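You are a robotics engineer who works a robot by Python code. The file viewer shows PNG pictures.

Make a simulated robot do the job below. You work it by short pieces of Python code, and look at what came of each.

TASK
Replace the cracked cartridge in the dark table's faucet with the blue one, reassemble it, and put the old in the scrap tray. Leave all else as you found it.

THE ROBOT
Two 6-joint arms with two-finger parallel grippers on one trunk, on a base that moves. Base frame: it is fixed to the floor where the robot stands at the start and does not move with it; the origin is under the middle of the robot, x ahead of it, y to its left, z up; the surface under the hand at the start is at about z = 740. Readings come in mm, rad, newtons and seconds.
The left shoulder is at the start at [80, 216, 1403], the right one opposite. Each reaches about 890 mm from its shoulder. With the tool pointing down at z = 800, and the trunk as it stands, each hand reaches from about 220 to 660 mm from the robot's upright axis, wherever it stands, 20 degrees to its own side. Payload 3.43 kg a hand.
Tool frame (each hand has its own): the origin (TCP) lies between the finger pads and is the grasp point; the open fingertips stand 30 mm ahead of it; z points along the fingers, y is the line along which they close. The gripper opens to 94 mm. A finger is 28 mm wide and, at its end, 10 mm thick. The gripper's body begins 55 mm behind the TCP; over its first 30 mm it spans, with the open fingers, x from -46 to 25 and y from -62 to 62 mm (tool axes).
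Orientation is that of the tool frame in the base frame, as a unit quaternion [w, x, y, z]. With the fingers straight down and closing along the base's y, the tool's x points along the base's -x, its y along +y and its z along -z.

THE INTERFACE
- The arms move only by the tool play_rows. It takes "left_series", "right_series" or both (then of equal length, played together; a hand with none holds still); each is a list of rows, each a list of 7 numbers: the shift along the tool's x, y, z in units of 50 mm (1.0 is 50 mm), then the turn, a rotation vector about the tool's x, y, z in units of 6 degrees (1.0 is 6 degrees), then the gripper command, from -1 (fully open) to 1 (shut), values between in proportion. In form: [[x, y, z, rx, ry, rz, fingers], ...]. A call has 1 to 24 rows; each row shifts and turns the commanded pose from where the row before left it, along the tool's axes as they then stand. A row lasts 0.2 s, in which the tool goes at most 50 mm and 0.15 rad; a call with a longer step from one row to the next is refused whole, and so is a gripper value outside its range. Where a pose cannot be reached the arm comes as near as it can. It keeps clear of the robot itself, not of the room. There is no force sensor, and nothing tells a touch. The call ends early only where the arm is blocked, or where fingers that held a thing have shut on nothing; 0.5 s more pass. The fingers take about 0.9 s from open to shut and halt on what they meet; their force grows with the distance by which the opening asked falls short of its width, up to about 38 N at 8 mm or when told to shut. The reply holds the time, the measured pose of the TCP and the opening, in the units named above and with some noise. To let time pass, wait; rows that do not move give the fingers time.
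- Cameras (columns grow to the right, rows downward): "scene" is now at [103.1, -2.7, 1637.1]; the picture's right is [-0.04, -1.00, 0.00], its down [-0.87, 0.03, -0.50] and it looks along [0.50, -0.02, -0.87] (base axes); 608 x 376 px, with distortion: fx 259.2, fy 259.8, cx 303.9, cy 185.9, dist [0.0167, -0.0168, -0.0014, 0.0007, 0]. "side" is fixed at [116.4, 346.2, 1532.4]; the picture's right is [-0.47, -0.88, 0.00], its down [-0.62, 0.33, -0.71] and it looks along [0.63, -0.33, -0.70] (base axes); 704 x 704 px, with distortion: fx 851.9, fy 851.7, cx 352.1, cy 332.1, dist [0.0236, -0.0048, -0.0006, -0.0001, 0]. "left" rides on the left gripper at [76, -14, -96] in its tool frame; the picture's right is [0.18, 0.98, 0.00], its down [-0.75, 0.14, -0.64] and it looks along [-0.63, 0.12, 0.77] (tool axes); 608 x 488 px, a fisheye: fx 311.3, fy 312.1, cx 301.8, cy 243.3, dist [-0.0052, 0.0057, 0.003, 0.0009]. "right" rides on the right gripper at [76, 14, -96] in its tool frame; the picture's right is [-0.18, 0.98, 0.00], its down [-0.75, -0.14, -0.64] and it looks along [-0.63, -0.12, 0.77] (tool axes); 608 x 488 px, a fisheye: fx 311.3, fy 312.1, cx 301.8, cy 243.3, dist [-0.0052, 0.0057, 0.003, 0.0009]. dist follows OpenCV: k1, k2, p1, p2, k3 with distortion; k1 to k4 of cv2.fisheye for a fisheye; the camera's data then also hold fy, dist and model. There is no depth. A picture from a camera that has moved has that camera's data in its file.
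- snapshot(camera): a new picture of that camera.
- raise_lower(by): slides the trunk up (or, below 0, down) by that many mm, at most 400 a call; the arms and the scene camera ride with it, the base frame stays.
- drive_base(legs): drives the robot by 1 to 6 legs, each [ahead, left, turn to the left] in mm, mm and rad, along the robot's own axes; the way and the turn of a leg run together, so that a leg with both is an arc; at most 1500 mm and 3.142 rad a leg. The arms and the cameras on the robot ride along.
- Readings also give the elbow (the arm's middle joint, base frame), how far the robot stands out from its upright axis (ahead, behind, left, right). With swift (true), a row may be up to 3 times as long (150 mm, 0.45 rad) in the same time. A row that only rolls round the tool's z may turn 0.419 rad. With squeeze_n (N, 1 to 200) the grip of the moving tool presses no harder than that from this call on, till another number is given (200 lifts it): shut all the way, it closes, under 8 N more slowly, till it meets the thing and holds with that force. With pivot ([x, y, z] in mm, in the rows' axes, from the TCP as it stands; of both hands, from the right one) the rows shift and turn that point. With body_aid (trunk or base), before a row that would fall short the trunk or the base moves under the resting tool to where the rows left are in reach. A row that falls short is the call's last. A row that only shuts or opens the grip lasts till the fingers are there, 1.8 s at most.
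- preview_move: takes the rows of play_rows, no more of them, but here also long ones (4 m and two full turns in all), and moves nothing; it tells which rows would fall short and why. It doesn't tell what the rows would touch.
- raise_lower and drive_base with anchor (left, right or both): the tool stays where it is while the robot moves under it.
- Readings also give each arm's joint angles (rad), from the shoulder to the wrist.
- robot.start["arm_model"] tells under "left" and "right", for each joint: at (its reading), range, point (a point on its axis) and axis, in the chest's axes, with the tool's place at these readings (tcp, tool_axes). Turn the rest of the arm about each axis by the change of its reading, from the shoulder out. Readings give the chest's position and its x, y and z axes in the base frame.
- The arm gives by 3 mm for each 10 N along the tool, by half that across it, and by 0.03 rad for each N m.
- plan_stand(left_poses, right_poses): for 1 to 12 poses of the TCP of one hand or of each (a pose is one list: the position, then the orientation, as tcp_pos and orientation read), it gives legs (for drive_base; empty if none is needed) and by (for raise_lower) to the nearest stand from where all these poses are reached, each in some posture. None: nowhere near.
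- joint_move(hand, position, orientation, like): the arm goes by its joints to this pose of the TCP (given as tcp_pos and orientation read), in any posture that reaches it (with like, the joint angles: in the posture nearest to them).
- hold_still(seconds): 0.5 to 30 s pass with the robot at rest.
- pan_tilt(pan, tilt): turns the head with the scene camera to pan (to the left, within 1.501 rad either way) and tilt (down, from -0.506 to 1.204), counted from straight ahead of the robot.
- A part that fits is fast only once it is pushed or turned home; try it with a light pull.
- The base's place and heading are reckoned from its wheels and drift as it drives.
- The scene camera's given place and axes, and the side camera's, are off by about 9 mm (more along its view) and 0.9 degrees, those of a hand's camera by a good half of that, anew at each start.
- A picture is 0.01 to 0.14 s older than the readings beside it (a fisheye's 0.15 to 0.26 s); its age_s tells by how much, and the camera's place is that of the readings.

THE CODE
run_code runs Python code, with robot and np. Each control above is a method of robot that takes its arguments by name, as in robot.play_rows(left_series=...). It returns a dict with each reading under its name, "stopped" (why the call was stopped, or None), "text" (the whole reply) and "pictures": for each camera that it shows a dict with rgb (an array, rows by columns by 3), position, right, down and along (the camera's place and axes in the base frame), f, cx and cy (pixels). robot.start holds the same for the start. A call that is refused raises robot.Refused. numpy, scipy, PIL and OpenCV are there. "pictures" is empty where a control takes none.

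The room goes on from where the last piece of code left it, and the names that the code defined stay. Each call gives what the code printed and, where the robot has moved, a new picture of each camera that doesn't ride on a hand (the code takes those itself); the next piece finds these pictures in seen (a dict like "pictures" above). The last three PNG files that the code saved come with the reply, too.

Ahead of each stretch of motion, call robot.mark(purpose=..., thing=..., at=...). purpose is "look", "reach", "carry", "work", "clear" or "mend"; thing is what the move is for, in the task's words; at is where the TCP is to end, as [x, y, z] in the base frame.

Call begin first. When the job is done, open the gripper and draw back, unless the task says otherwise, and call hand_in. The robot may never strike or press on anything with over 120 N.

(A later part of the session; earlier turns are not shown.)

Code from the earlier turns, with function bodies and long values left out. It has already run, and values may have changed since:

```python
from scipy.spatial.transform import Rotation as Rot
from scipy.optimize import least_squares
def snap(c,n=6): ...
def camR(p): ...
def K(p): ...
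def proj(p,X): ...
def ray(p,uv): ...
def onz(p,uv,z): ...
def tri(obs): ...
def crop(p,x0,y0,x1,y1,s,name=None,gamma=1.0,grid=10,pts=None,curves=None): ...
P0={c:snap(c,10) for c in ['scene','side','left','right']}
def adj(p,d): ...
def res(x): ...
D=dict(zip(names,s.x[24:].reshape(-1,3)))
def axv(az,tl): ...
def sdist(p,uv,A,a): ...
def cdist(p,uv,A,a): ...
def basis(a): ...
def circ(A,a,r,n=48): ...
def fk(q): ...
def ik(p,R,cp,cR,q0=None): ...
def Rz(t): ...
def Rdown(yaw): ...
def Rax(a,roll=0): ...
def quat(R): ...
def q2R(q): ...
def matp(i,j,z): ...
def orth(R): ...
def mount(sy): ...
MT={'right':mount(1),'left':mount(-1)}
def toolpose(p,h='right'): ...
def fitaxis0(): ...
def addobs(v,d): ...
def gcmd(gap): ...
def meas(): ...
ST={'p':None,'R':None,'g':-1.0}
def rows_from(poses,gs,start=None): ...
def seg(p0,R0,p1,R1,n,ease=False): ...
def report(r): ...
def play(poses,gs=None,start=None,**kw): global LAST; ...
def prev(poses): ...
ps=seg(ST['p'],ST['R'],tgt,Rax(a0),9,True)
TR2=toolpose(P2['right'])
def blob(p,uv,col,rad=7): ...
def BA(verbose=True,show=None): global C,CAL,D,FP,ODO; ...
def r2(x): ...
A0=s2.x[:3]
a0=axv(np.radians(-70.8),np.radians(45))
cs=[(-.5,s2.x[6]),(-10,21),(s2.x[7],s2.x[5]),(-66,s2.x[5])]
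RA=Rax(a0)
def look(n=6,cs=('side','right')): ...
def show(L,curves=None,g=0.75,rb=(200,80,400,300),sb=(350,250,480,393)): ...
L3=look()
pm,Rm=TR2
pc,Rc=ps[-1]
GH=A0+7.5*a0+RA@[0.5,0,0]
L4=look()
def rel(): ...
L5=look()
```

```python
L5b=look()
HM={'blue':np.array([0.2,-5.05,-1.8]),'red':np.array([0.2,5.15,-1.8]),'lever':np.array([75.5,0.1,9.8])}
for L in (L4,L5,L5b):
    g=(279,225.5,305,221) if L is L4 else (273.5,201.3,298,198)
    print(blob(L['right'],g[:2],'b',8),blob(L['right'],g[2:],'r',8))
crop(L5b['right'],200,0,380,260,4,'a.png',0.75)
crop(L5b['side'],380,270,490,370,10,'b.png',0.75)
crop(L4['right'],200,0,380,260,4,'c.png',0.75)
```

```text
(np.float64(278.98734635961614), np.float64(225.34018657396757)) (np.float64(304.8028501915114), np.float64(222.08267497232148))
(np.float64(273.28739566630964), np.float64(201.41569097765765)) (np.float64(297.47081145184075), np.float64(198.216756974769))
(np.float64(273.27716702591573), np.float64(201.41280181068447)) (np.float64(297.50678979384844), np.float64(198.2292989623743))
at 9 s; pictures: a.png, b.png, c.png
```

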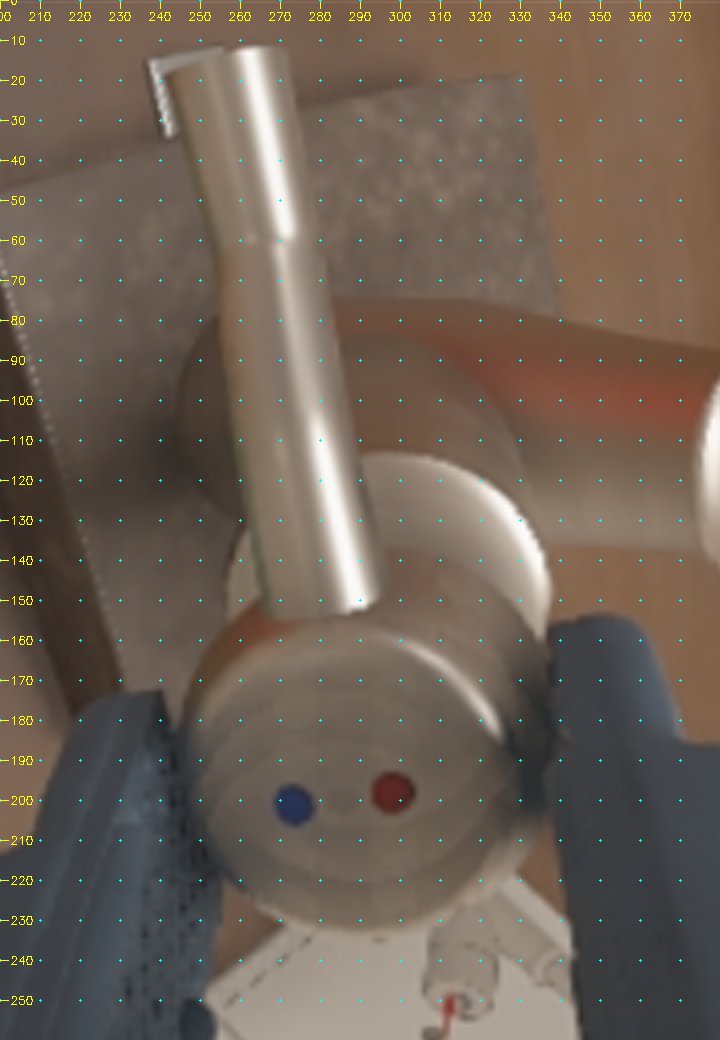

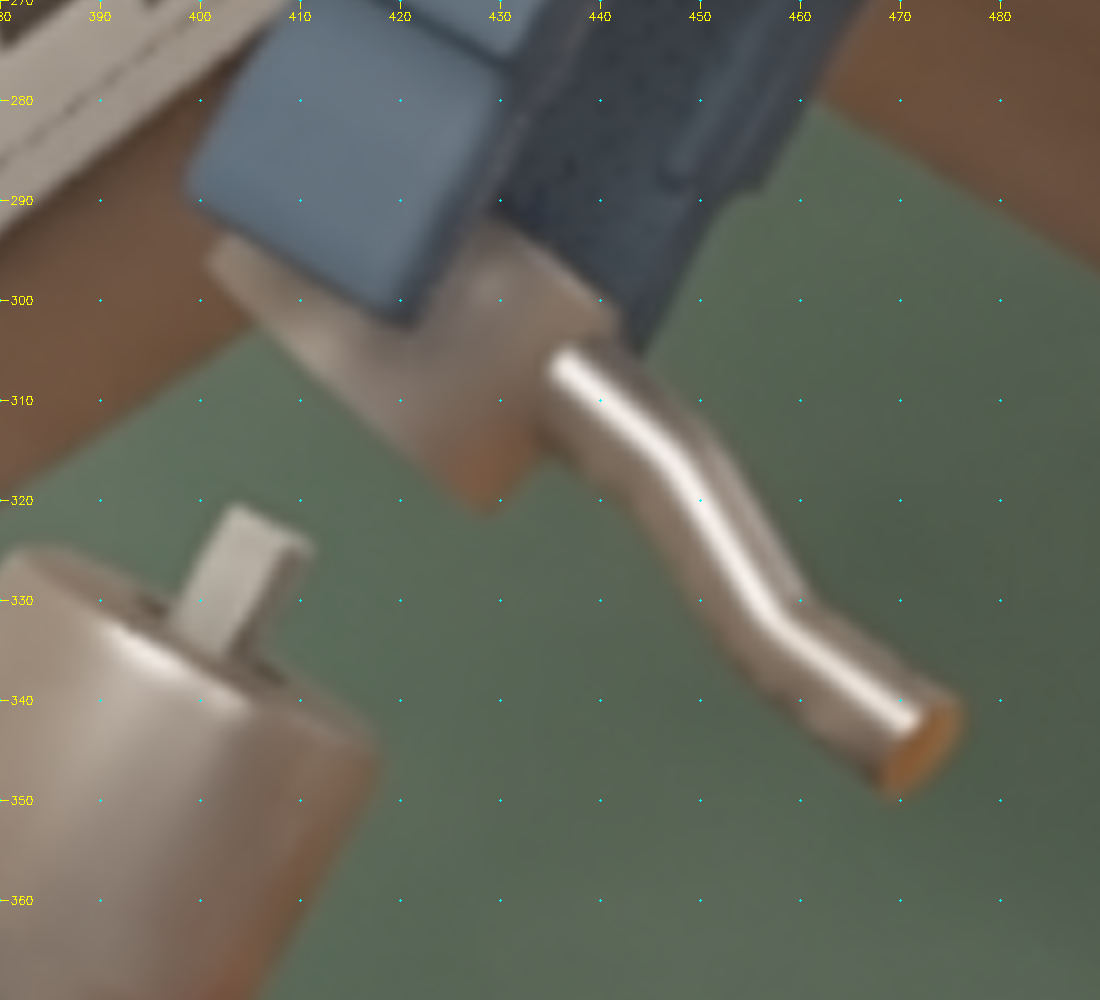

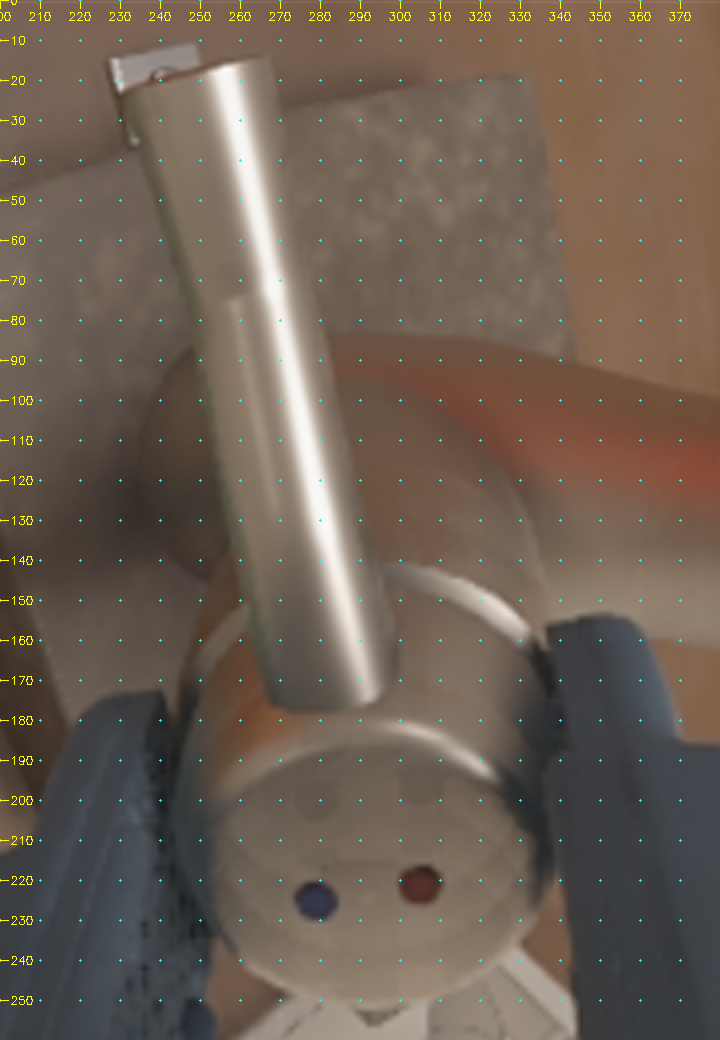

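```python
def camat(p,R,img=None):
    c,Rm=MT['right'];q=dict(P0['right']);q['position']=p+R@c;q['right'],q['down'],q['along']=(R@Rm).T
    if img is not None: q['rgb']=img['rgb']
    return adj(q,CAL['right'])
CT=lambda img=None: camat(np.zeros(3),np.eye(3),img)
def best():
    p,R=meas(); return (p+np.array(LAST['right_tcp_pos']))/2,R
pt,Rt=best();pt=(2*pt+ST['p'])/3
def rh(x):
    Q=Rot.from_rotvec(x[3:]).as_matrix();T=lambda v:x[:3]+Q@v;W=lambda v:pt+Rt@T(v)
    r=list(proj(CT(),T(HM['blue']))[0]-[273.3,201.4])+list(proj(CT(),T(HM['red']))[0]-[297.5,198.2])+list((proj(CT(),T(HM['lever']))[0]-[256.5,16])/2)
    r+=list(proj(L5['side'],W(HM['lever']))[0]-[472.2,344.8])+list(proj(L5['side'],W(np.array([0,0,24.3])))[0]-[414.6,309.2])
    return r
s=least_squares(rh,[0,0,15,0,0,0.]);print(s.x[:3],np.degrees(s.x[3:]),np.round(s.fun,1))
Hp,HR=s.x[:3],Rot.from_rotvec(s.x[3:]).as_matrix()
print('bottom centre in tool',Hp+HR@[0,0,24.3])
print('at grasp: dots on z=',[(z,onz(CT(),(291.9,223.7),z)) for z in (5,6,7)])
```

```text
[ 4.415 -1.989 16.489] [ -3.091 -11.235   0.278] [-0.2 -0.3  0.1 -0.2 -0.   0.6 -0.1 -0.6  0.1 -0.2]
bottom centre in tool [-0.32  -0.699 40.288]
at grasp: dots on z= [(5, array([-0.354, -0.064,  5.   ])), (6, array([-1.084, -0.237,  6.   ])), (7, array([-1.813, -0.411,  7.   ]))]
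at 9 s; pictures: none, as the robot has not moved
```

```python
e1=(D['matC']-D['matB']);e1[2]=0;e1/=np.linalg.norm(e1);e2=np.cross(e1,[0,0,1]);ZM=743.0;Z=np.array([0,0,1.])
def matp(i,j,z=0): return np.r_[D['matA'][:2],ZM]+i*e1+j*e2+[0,0,z]
RD=Rdown(np.radians(19.2))
def bez(p0,R0,p1,R1,d0,d1,n,piv=(0,0,35),t0=0.0,t1=0.85):
    piv=np.array(piv,float);a=p0+R0@piv;d=p1+R1@piv;b=a+d0;c=d+d1
    T=np.linspace(0,1,400)[:,None];B=(1-T)**3*a+3*(1-T)**2*T*b+3*(1-T)*T**2*c+T**3*d
    S=np.r_[0,np.cumsum(np.linalg.norm(np.diff(B,axis=0),axis=1))];S/=S[-1]
    rv=Rot.from_matrix(R0.T@R1).as_rotvec();out=[]
    for i in range(1,n+1):
        t=i/n;s=0.3*t+0.7*t*t*(3-2*t);q=np.array([np.interp(s,S,B[:,k]) for k in range(3)])
        w=np.clip((t-t0)/(t1-t0),0,1);w=0.7*w+0.3*w*w*(3-2*w);R=R0@Rot.from_rotvec(rv*w).as_matrix()
        out.append((q-R@piv,R))
    return out
def boxpts(x0,x1,y0,y1,z0,z1,st=7):
    g=lambda a,b:np.linspace(a,b,max(2,int(abs(b-a)/st)+1))
    return np.array(np.meshgrid(g(x0,x1),g(y0,y1),g(z0,z1))).reshape(3,-1).T
def grip_pts(gap):
    g=gap/2
    return np.vstack([boxpts(-14,14,g,g+10,3,30,4),boxpts(-14,14,-g,-g-10,3,30,4),boxpts(-14,14,g,g+19,-55,5),boxpts(-14,14,-g,-g-19,-55,5),boxpts(-46,28,-66,66,-55,-130),boxpts(55,105,-8,38,-72,-125)])
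def cyl(X,A,a,h0,h1,r):
    h=(X-A)@a;rho=np.linalg.norm(X-A-np.outer(h,a),axis=1);dh=np.maximum(h0-h,h-h1);dr=rho-r
    return np.where((dh>0)|(dr>0),np.hypot(np.maximum(dh,0),np.maximum(dr,0)),np.maximum(dh,dr)).min()
col=np.r_[D['ring'][:2],0]
OBST={'tube':(col,Z,900,1180,14),'col':(col,Z,770,912,24),'branch':(A0,a0,-130,-25,23.5),'stem':(A0,a0,-30,-8,6),'blue':(np.r_[D['stem'][:2],0],Z,740,804,13),'spool':(np.r_[D['spool'][:2],0],Z,740,777,17)}
def clear(poses,gap,extra=None,skip=()):
    G=grip_pts(gap)
    if extra is not None: G=np.vstack([G,extra])
    o={}
    for k,ob in OBST.items():
        if k in skip: continue
        d=[cyl(p+G@R.T,*ob) for p,R in poses];o[k]=(round(float(min(d)),1),int(np.argmin(d)))
    rows=np.array(rows_from(poses,[0]*len(poses)))
    print('clear',o,'max step',np.linalg.norm(rows[:,:3],axis=1).max()*50,np.radians(np.linalg.norm(rows[:,3:6],axis=1).max()*6))
def cylpts(r,z0,z1): return np.vstack([circ(np.array([0,0,z]),Z,r,16) for z in np.linspace(z0,z1,4)])
SPOT_H=matp(35,80);SPOT_S=matp(97,74);SPOT_N=matp(115,152)
Rset=RD@HR.T;hb=Hp+HR@[0,0,24.3]
pset=SPOT_H-Rset@hb
ps=bez(ST['p'],ST['R'],pset+6*Z,Rset,35*a0+25*e2,90*Z,13,piv=hb)
clear(ps,41,Hp+np.vstack([cylpts(21,0,24.3),boxpts(20,76,-6,6,4,16)])@HR.T);prev(ps)
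```

```text
clear {'tube': (73.0, 0), 'col': (66.8, 0), 'branch': (33.5, 0), 'stem': (21.7, 0), 'blue': (40.1, 12), 'spool': (9.7, 12)} max step 21.305851387328108 0.08948800280066393
every row is in reach
at 9 s; pictures: scene, side
```

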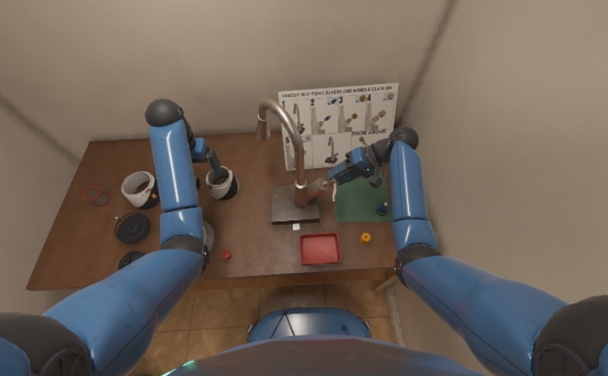

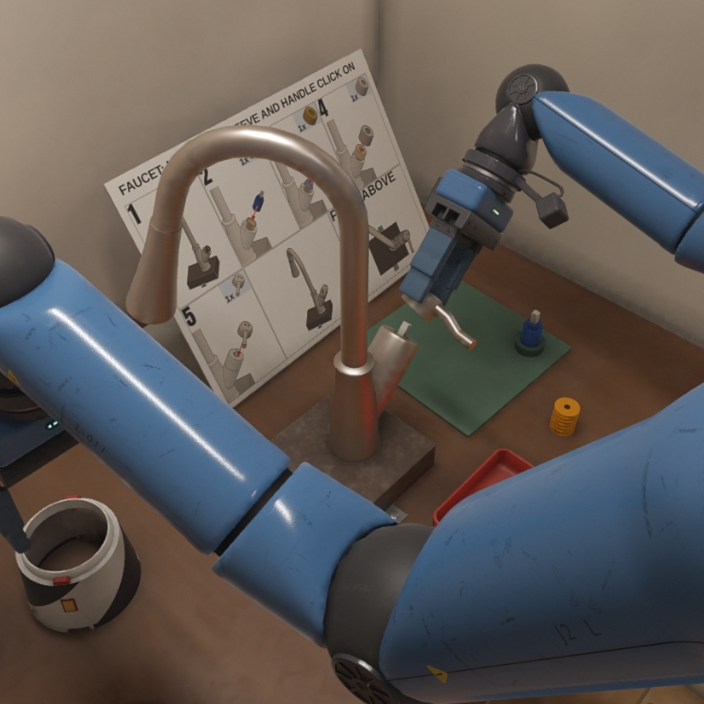

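```python
SPOT_H=matp(48,68);SPOT_S=matp(110,76);SPOT_N=matp(120,153)
pset=SPOT_H-Rset@hb
ps=bez(ST['p'],ST['R'],pset+6*Z,Rset,35*a0+25*e2,90*Z,13,piv=hb)
clear(ps,41,Hp+np.vstack([cylpts(21,0,24.3),boxpts(20,76,-6,6,4,16)])@HR.T)
robot.mark(purpose='carry',thing='faucet handle',at=pset.tolist())
r=play(ps)
L6=look()
print(blob(L6['right'],(273.5,201.3),'b',8),blob(L6['right'],(298,198),'r',8))
crop(L6['right'],100,0,500,320,3,'a.png',0.75,grid=20)
crop(L6['side'],370,310,540,440,8,'b.png',0.75,curves=[proj(L6['side'],circ(SPOT_H+6*Z,Z,20.7))])
```

```text
clear {'tube': (72.7, 0), 'col': (66.5, 0), 'branch': (23.9, 12), 'stem': (21.5, 0), 'blue': (51.7, 12), 'spool': (25.4, 12)} max step 20.688237589623334 0.08948800280066393
t 12.5 stopped None gap 40.5 tcp [ 678.928 -107.842  789.083] err(tool) [-2.547 -0.787 -1.076] rot [-0.195 -0.136  0.016] | read err [-2.866 -0.936 -0.026] q [-0.112, 0.431, 0.0, 0.937, -0.037, -1.567, 0.08] chest [124.7, -100.5, 1402.8]
(np.float64(273.3706644040325), np.float64(201.4723805640008)) (np.float64(297.7107754214207), np.float64(198.43210499984843))
at 12 s; pictures: scene, side, a.png, b.png
```

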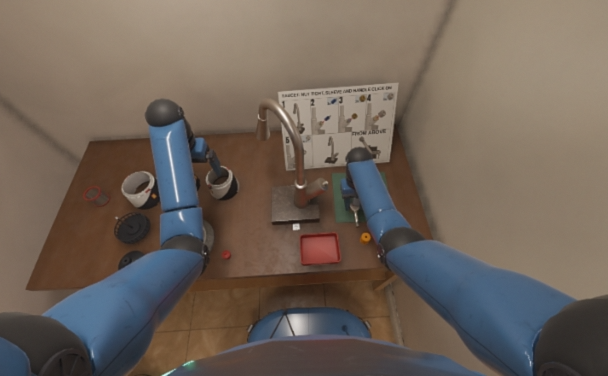

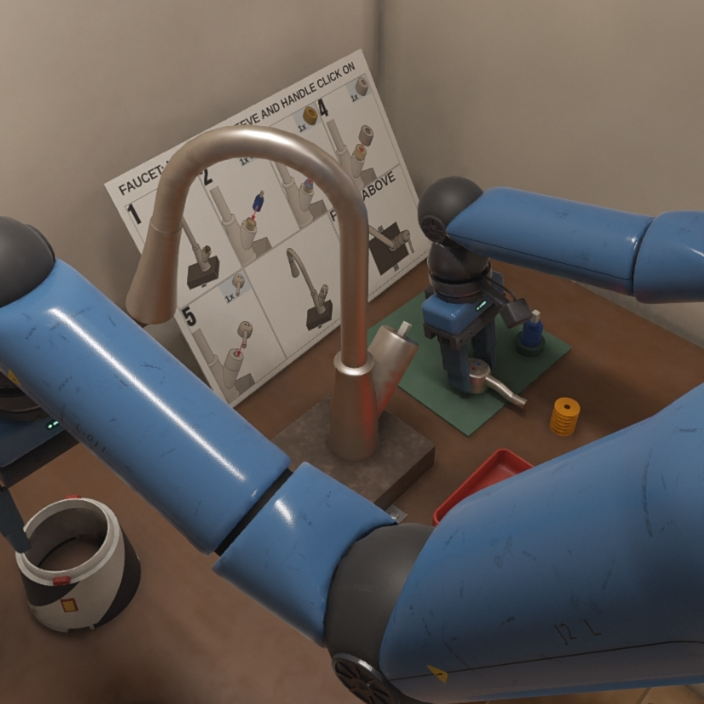

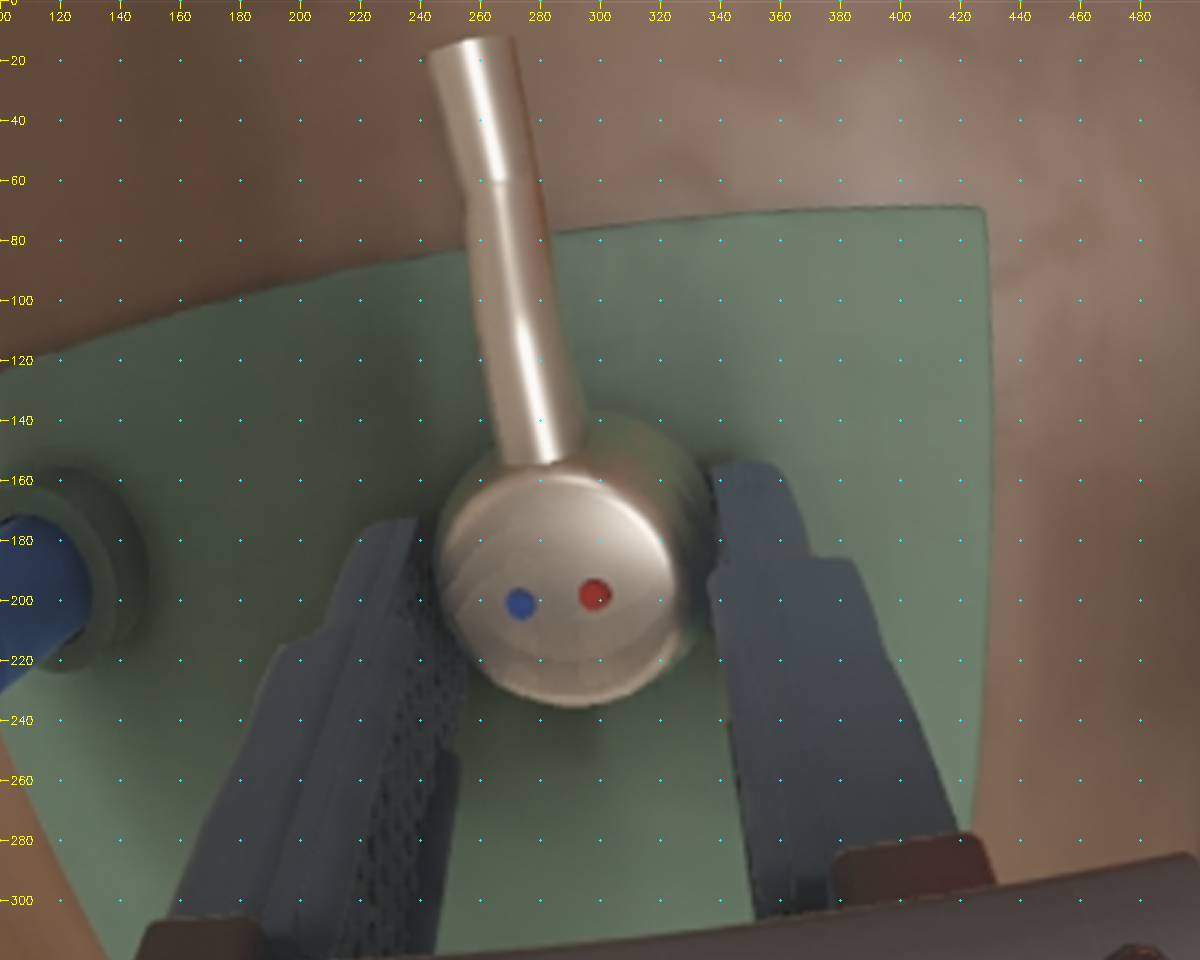

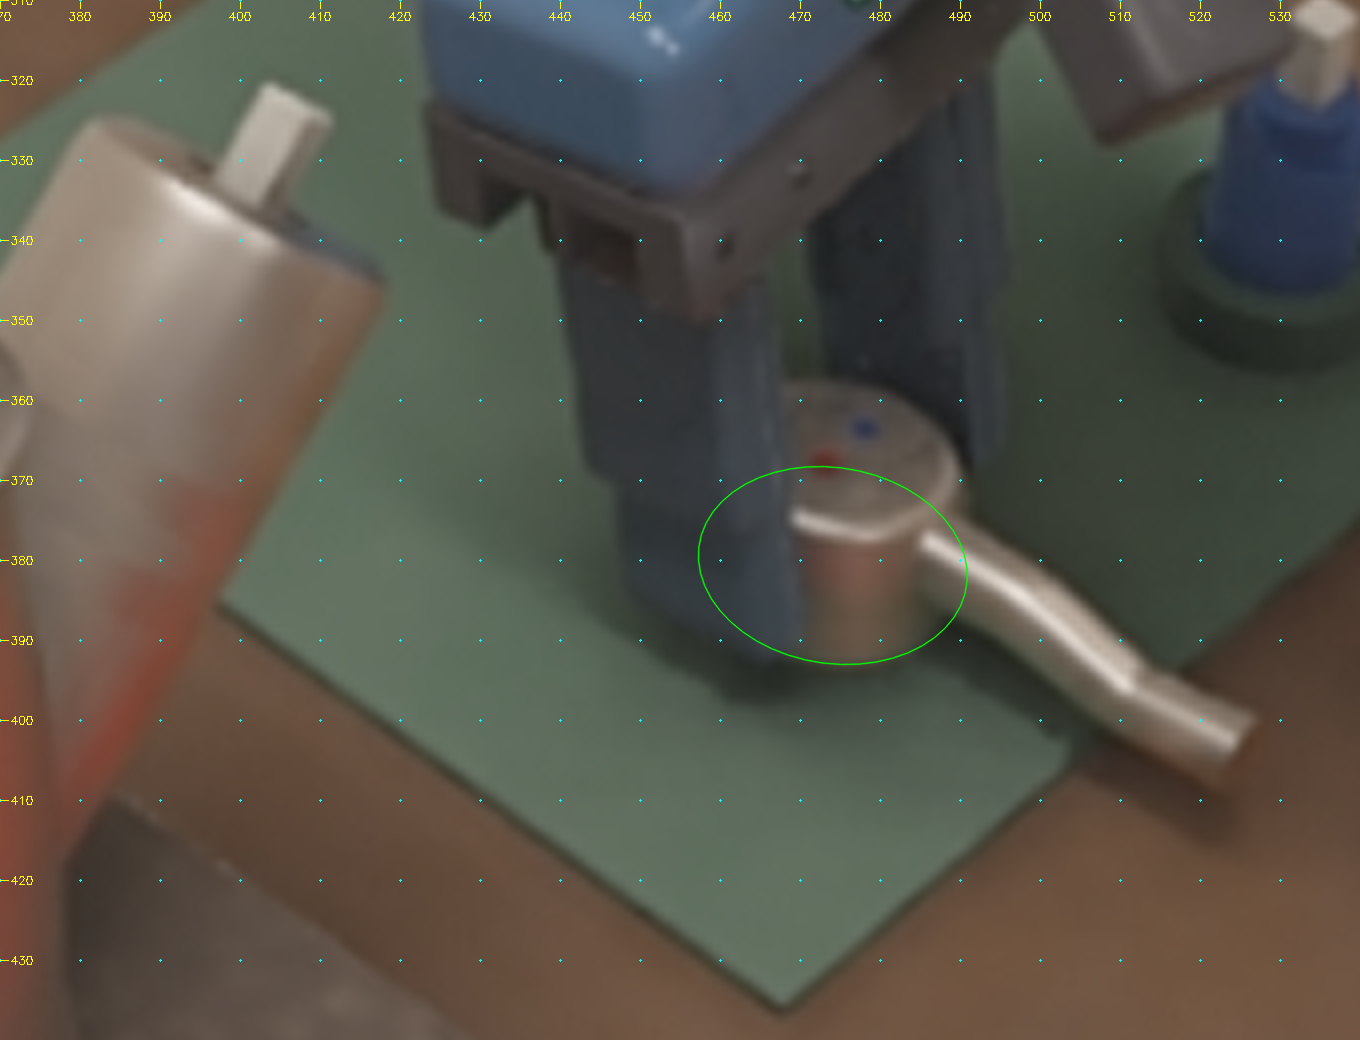

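```python
ST['p']=ST['p']+[2.1,-0.45,0.15]
ERR=[]
def report(r):
    p,R=meas();e=(p+np.array(r['right_tcp_pos']))/2-ST['p'];ERR.append((ST['p'].copy(),e))
    print('t',r['clock'],'stopped',r['stopped'],'gap',r['right_finger_gap'],'tcp',p,'err(tool)',ST['R'].T@(p-ST['p']),ST['R'].T@(np.array(r['right_tcp_pos'])-ST['p']),'world',e,'rot',np.degrees(Rot.from_matrix(ST['R'].T@R).as_rotvec()),'q',r['right_joint angles'],'chest z',r['chest position'][2])
p0=ST['p'].copy()
r=play([(p0-4*Z,Rset),(p0-7*Z,Rset)])
L7=look()
print(blob(L7['right'],(273.5,201.3),'b',8),blob(L7['right'],(298,198),'r',8))
for L in (L6,L7): print(blob(L['side'],(478,365),'b',4),blob(L['side'],(473,369),'r',3))
print(proj(L7['side'],SPOT_H+30*Z)-proj(L7['side'],SPOT_H+23*Z))
crop(L7['side'],370,310,540,440,8,'b.png',0.75)
```

```text
t 13.0 stopped None gap 40.5 tcp [ 678.243 -108.709  783.679] err(tool) [ 0.45  -0.315 -1.983] [ 0.014 -0.628 -1.665] world [ 0.247 -0.308  1.856] rot [0.002 0.057 0.189] q [-0.112, 0.443, 0.0, 0.902, -0.038, -1.546, 0.082] chest z 1404.1
(np.float64(273.3456667396673), np.float64(201.46773521063383)) (np.float64(297.7594933956965), np.float64(198.41295448815055))
(np.float64(477.9459270036458), np.float64(363.38506658850486)) (np.float64(473.2643724330414), np.float64(367.61991953182394))
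(np.float64(478.06280198033465), np.float64(365.99130446791577)) (np.float64(473.09057417378875), np.float64(370.3825605337073))
[[ 0.581 -3.914]]
at 13 s; pictures: scene, side, b.png
```

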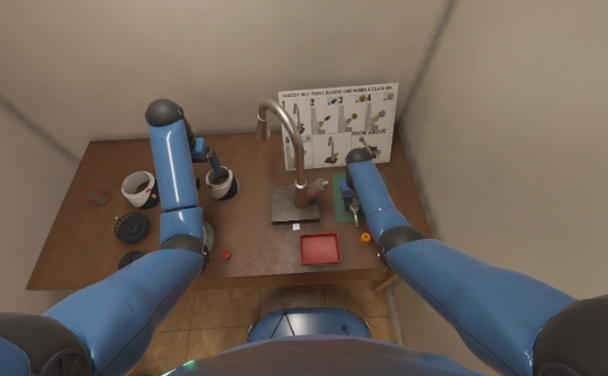

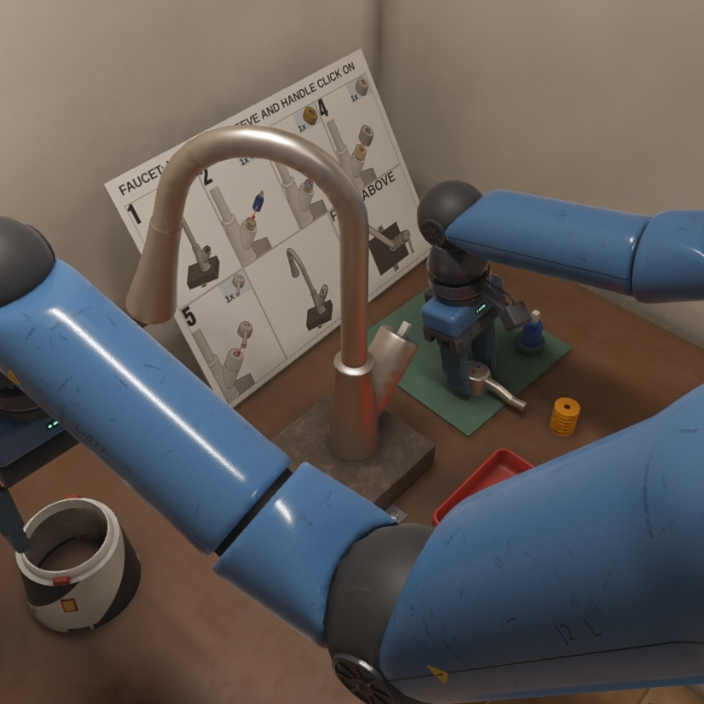

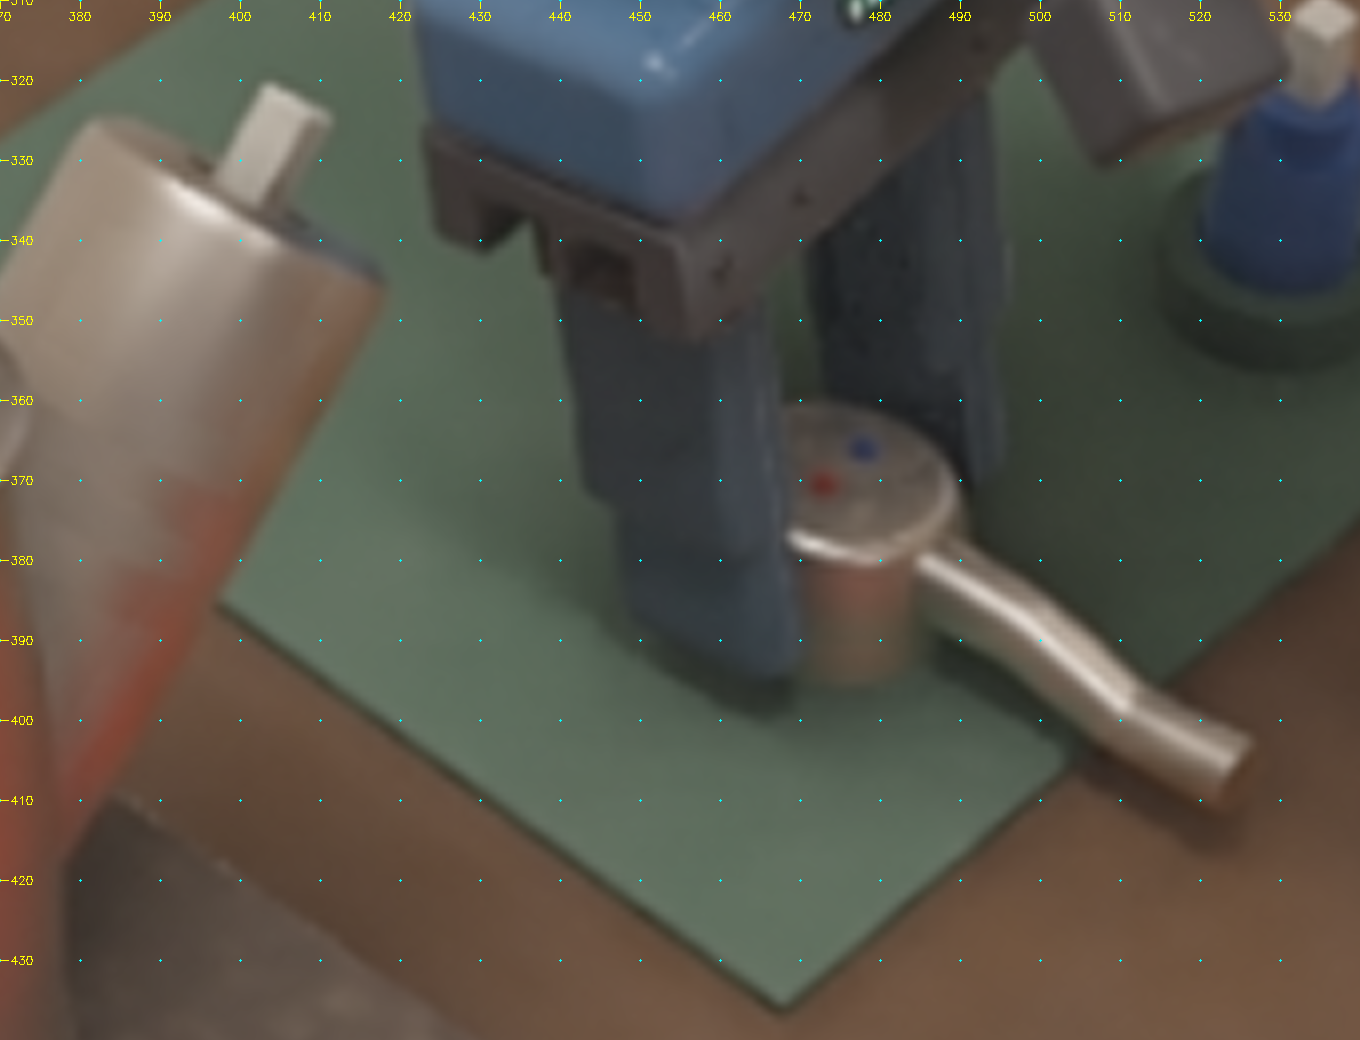

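```python
robot.mark(purpose='clear',thing='faucet handle',at=ST['p'].tolist())
r=play([(ST['p'],Rset)],gcmd(62))
L8=look()
print(blob(L8['right'],(273.5,201.3),'b',10),blob(L8['right'],(298,198),'r',10))
OBST['handle']=(SPOT_H,Z,0,26,21)
ps=bez(ST['p'],ST['R'],A0+26*a0,RA,100*Z,35*a0+15*e2,12,piv=(0,0,30),t0=0.2,t1=0.95)
clear(ps,62)
robot.mark(purpose='reach',thing='sleeve',at=(A0-20*a0).tolist())
```

```text
t 13.8 stopped None gap 62.4 tcp [ 679.222 -108.173  780.813] err(tool) [-1.188  0.01   0.6  ] [-0.03  -0.577  1.489] world [ 0.487 -0.19  -1.127] rot [0.052 0.154 0.28 ] q [-0.113, 0.445, 0.0, 0.892, -0.038, -1.539, 0.084] chest z 1402.7
(np.float64(275.22544185192606), np.float64(203.09993149756502)) (np.float64(300.23120461575627), np.float64(199.27577417922447))
clear {'tube': (46.2, 11), 'col': (43.0, 11), 'branch': (22.3, 11), 'stem': (17.7, 7), 'blue': (40.5, 0), 'spool': (89.8, 0), 'handle': (9.5, 0)} max step 21.965055854555164 0.1094725757841244
at 14 s; pictures: scene, side
```

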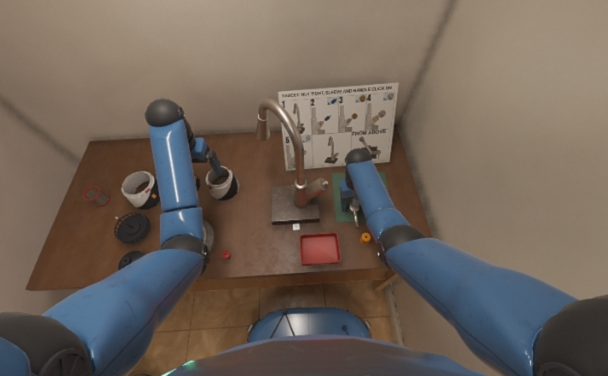

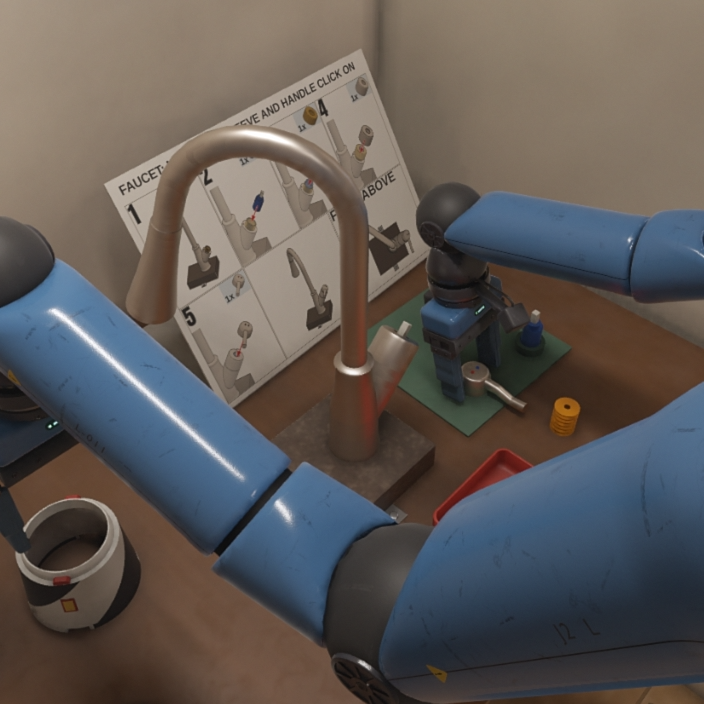

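```python
r=play(ps,[gcmd(62)]*5+[gcmd(58)]*7)
L9=look(8)
cam=camat(ST['p'],ST['R'],L9['right'])
crop(cam,220,70,400,230,6,'a.png',0.75,curves=[proj(cam,circ(A0-26.5*a0,a0,23.2))])
crop(L9['side'],330,280,450,430,7,'b.png',0.75)
for h in (-12,-16,-20,-24): print(h,end=' ');clear([(A0+h*a0,RA)],58,skip=('blue','spool','handle'))
```

```text
t 16.7 stopped None gap 58.4 tcp [671.61  -29.615 927.016] err(tool) [ 0.578 -0.112  0.517] [-1.187 -0.173  0.479] world [ 0.205  0.338 -0.453] rot [0.046 0.123 0.257] q [0.052, 0.325, 0.0, 1.365, 0.791, -1.719, 0.03] chest z 1402.7
-12 clear {'tube': (20.7, 0), 'col': (10.7, 0), 'branch': (5.6, 0), 'stem': (23.0, 0)} max step 37.99999999999989 1.5310455741502477e-16
-16 clear {'tube': (17.9, 0), 'col': (7.9, 0), 'branch': (5.6, 0), 'stem': (23.0, 0)} max step 41.99999999999992 1.5310455741502477e-16
-20 clear {'tube': (15.1, 0), 'col': (5.1, 0), 'branch': (5.5, 0), 'stem': (23.0, 0)} max step 45.99999999999994 1.5310455741502477e-16
-24 clear {'tube': (12.3, 0), 'col': (2.3, 0), 'branch': (5.5, 0), 'stem': (23.0, 0)} max step 49.99999999999994 1.5310455741502477e-16
at 17 s; pictures: scene, side, a.png, b.png
```

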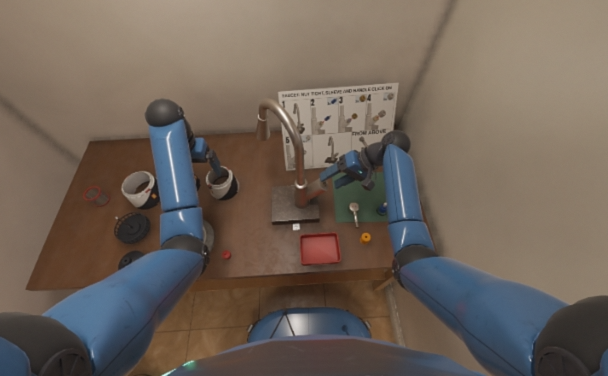

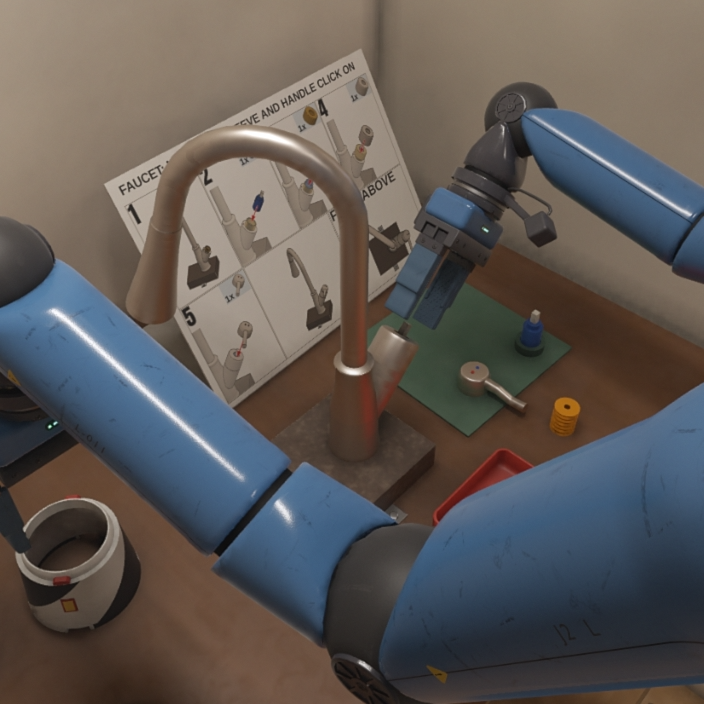

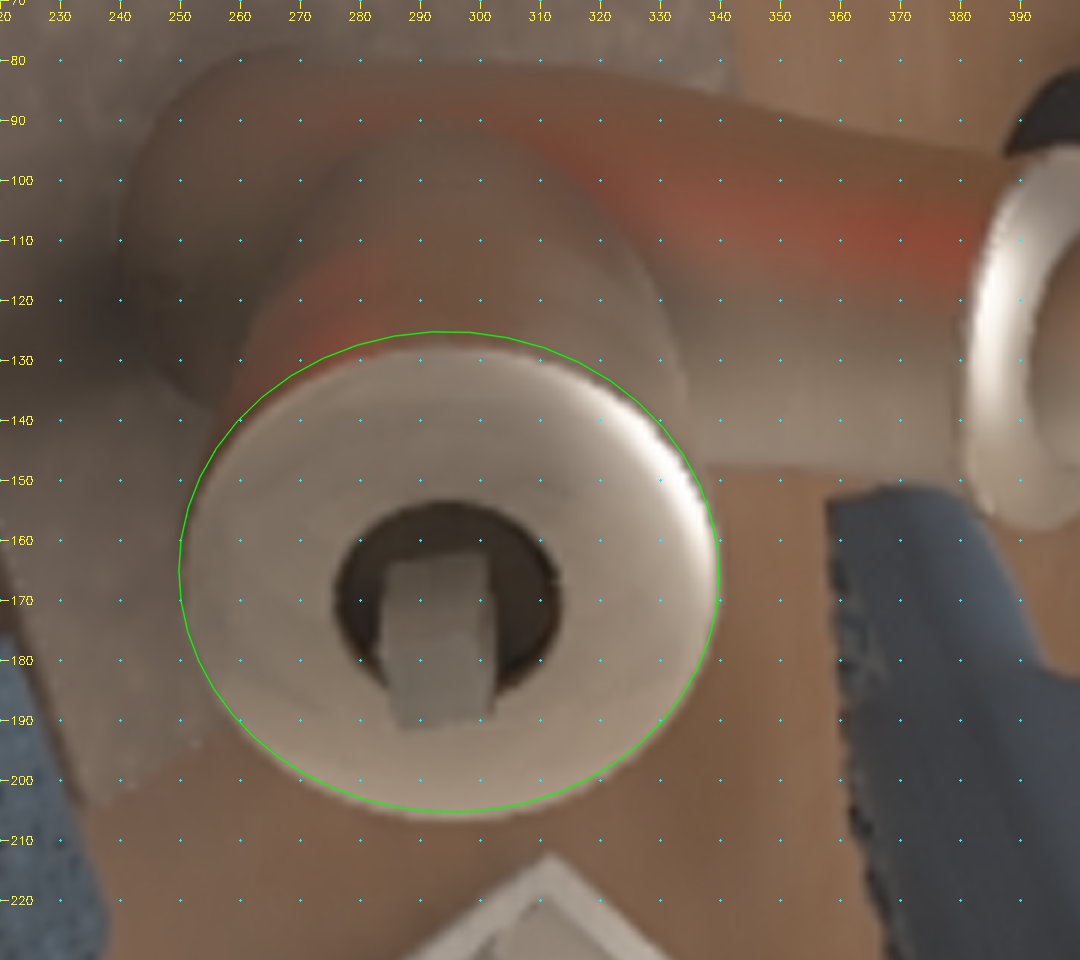

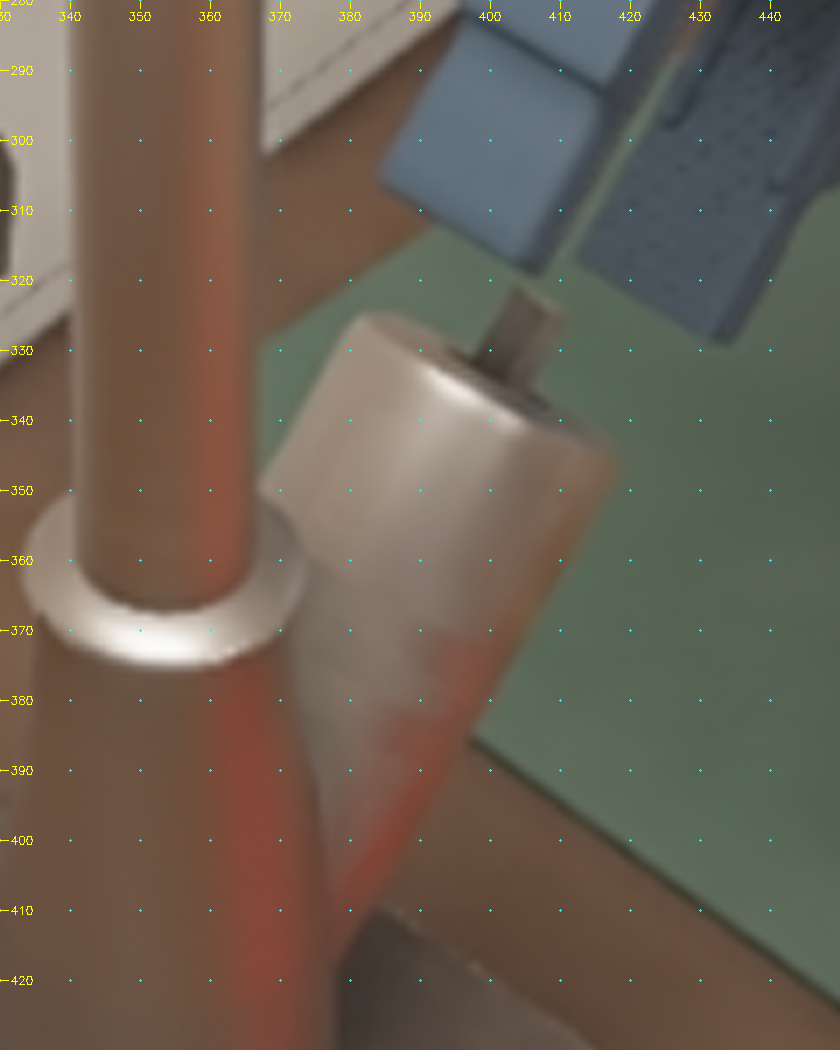

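```python
GS=A0-19*a0+RA@[-0.4,0,0]
ps=seg(ST['p'],ST['R'],GS,RA,5,True)
r=play(ps+[(GS,RA)]*2,[gcmd(58)]*5+[1,1])
L10=look();show(L10,None,sb=(330,270,460,413));print(rel())
```

```text
t 19.3 stopped None gap 45.3 tcp [660.704   0.685 894.126] err(tool) [ 1.313 -0.599  1.543] [-0.388 -1.237  1.366] world [-0.561  0.206 -1.678] rot [-0.205 -0.101 -0.005] q [-0.014, 0.323, 0.0, 1.265, 0.789, -1.597, -0.002] chest z 1403.6
(array([ 0.913, -0.599, 20.543]), array([-0.205, -0.101, -0.005]))
at 19 s; pictures: scene, side, a.png, b.png
```

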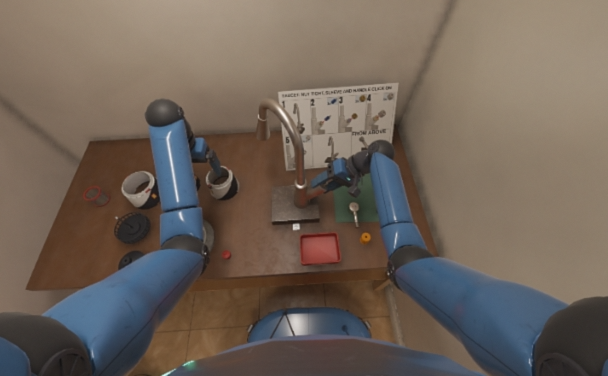

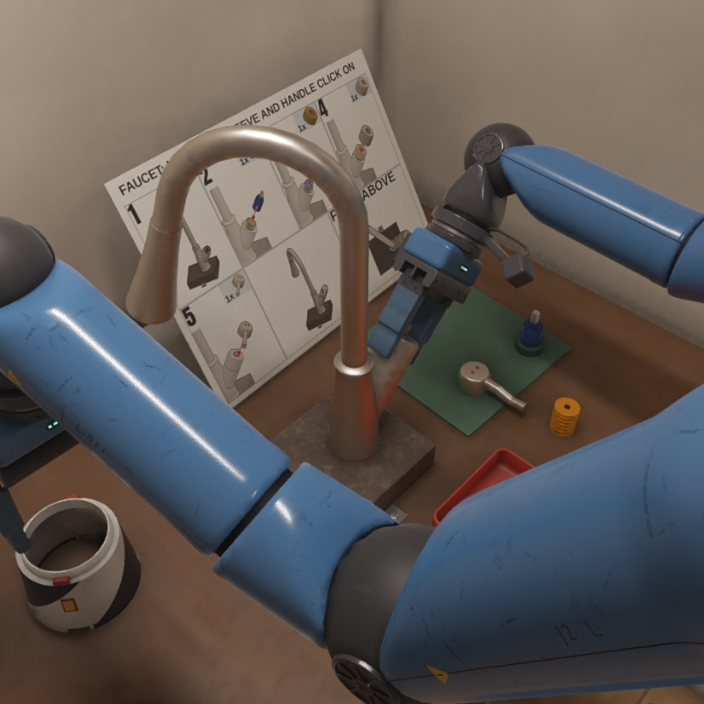

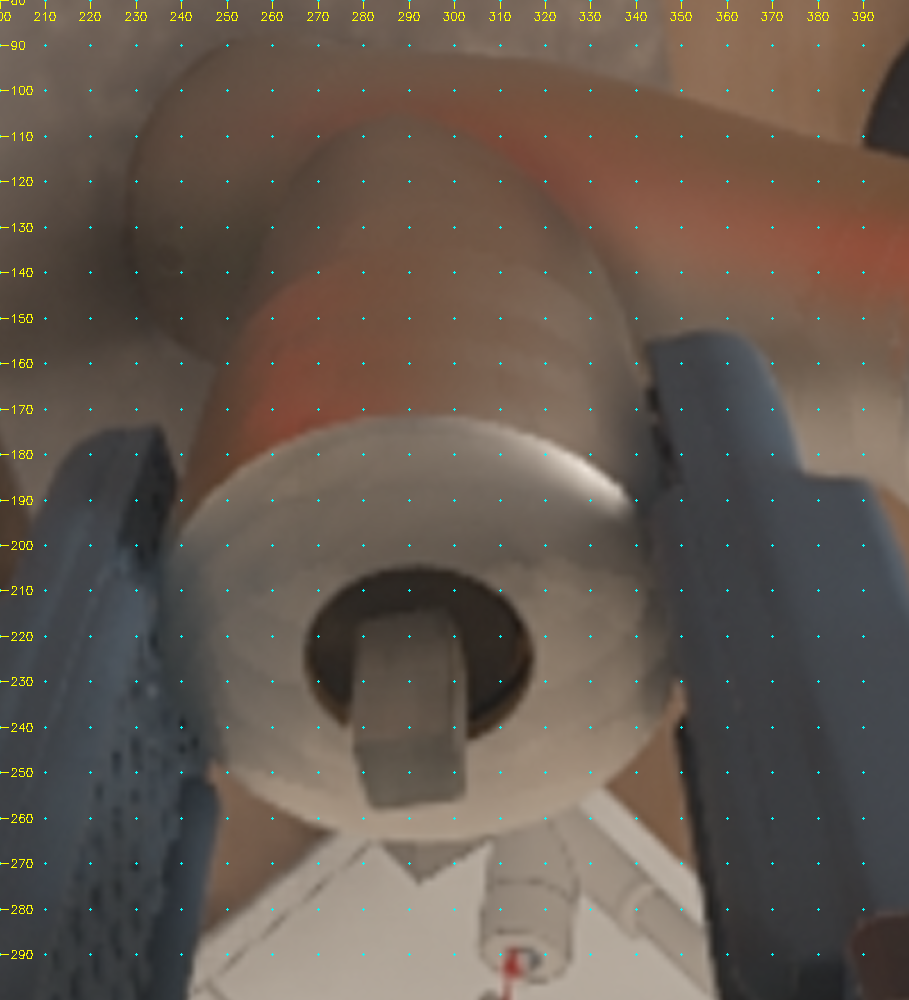

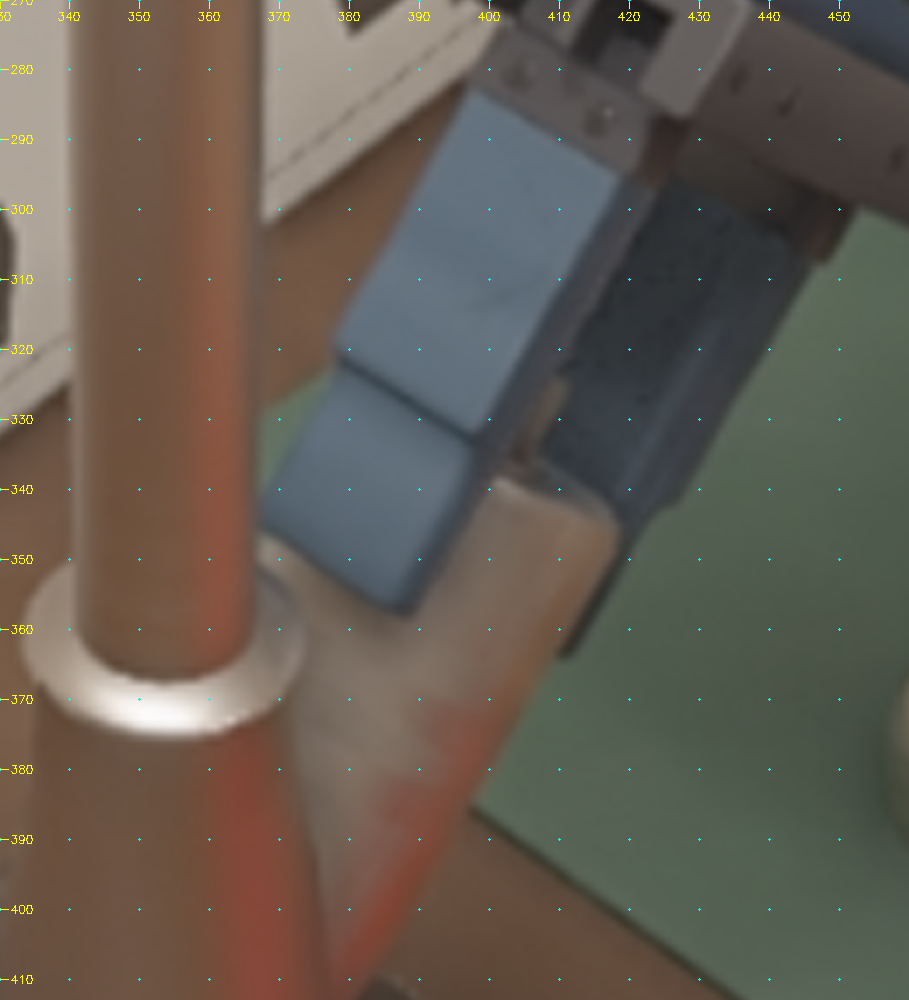

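```python
robot.mark(purpose='work',thing='sleeve',at=(GS+72*a0).tolist())
r=play([(GS+d*a0,RA) for d in (2,5,8,11,15,22,32,44,56,66,72)])
L11=look(8);show(L11,None,sb=(330,260,460,403));print(rel())
```

```text
t 21.9 stopped None gap 45.3 tcp [678.799 -50.056 945.448] err(tool) [ 0.911 -2.4   -0.838] [ 0.501 -1.537 -0.472] world [-0.057 -1.984 -0.929] rot [-0.251 -0.002  0.029] q [0.098, 0.332, 0.0, 1.414, 0.805, -1.784, 0.033] chest z 1403.5
(array([  0.511,  -2.4  , -53.838]), array([-0.251, -0.002,  0.029]))
at 22 s; pictures: scene, side, a.png, b.png
```

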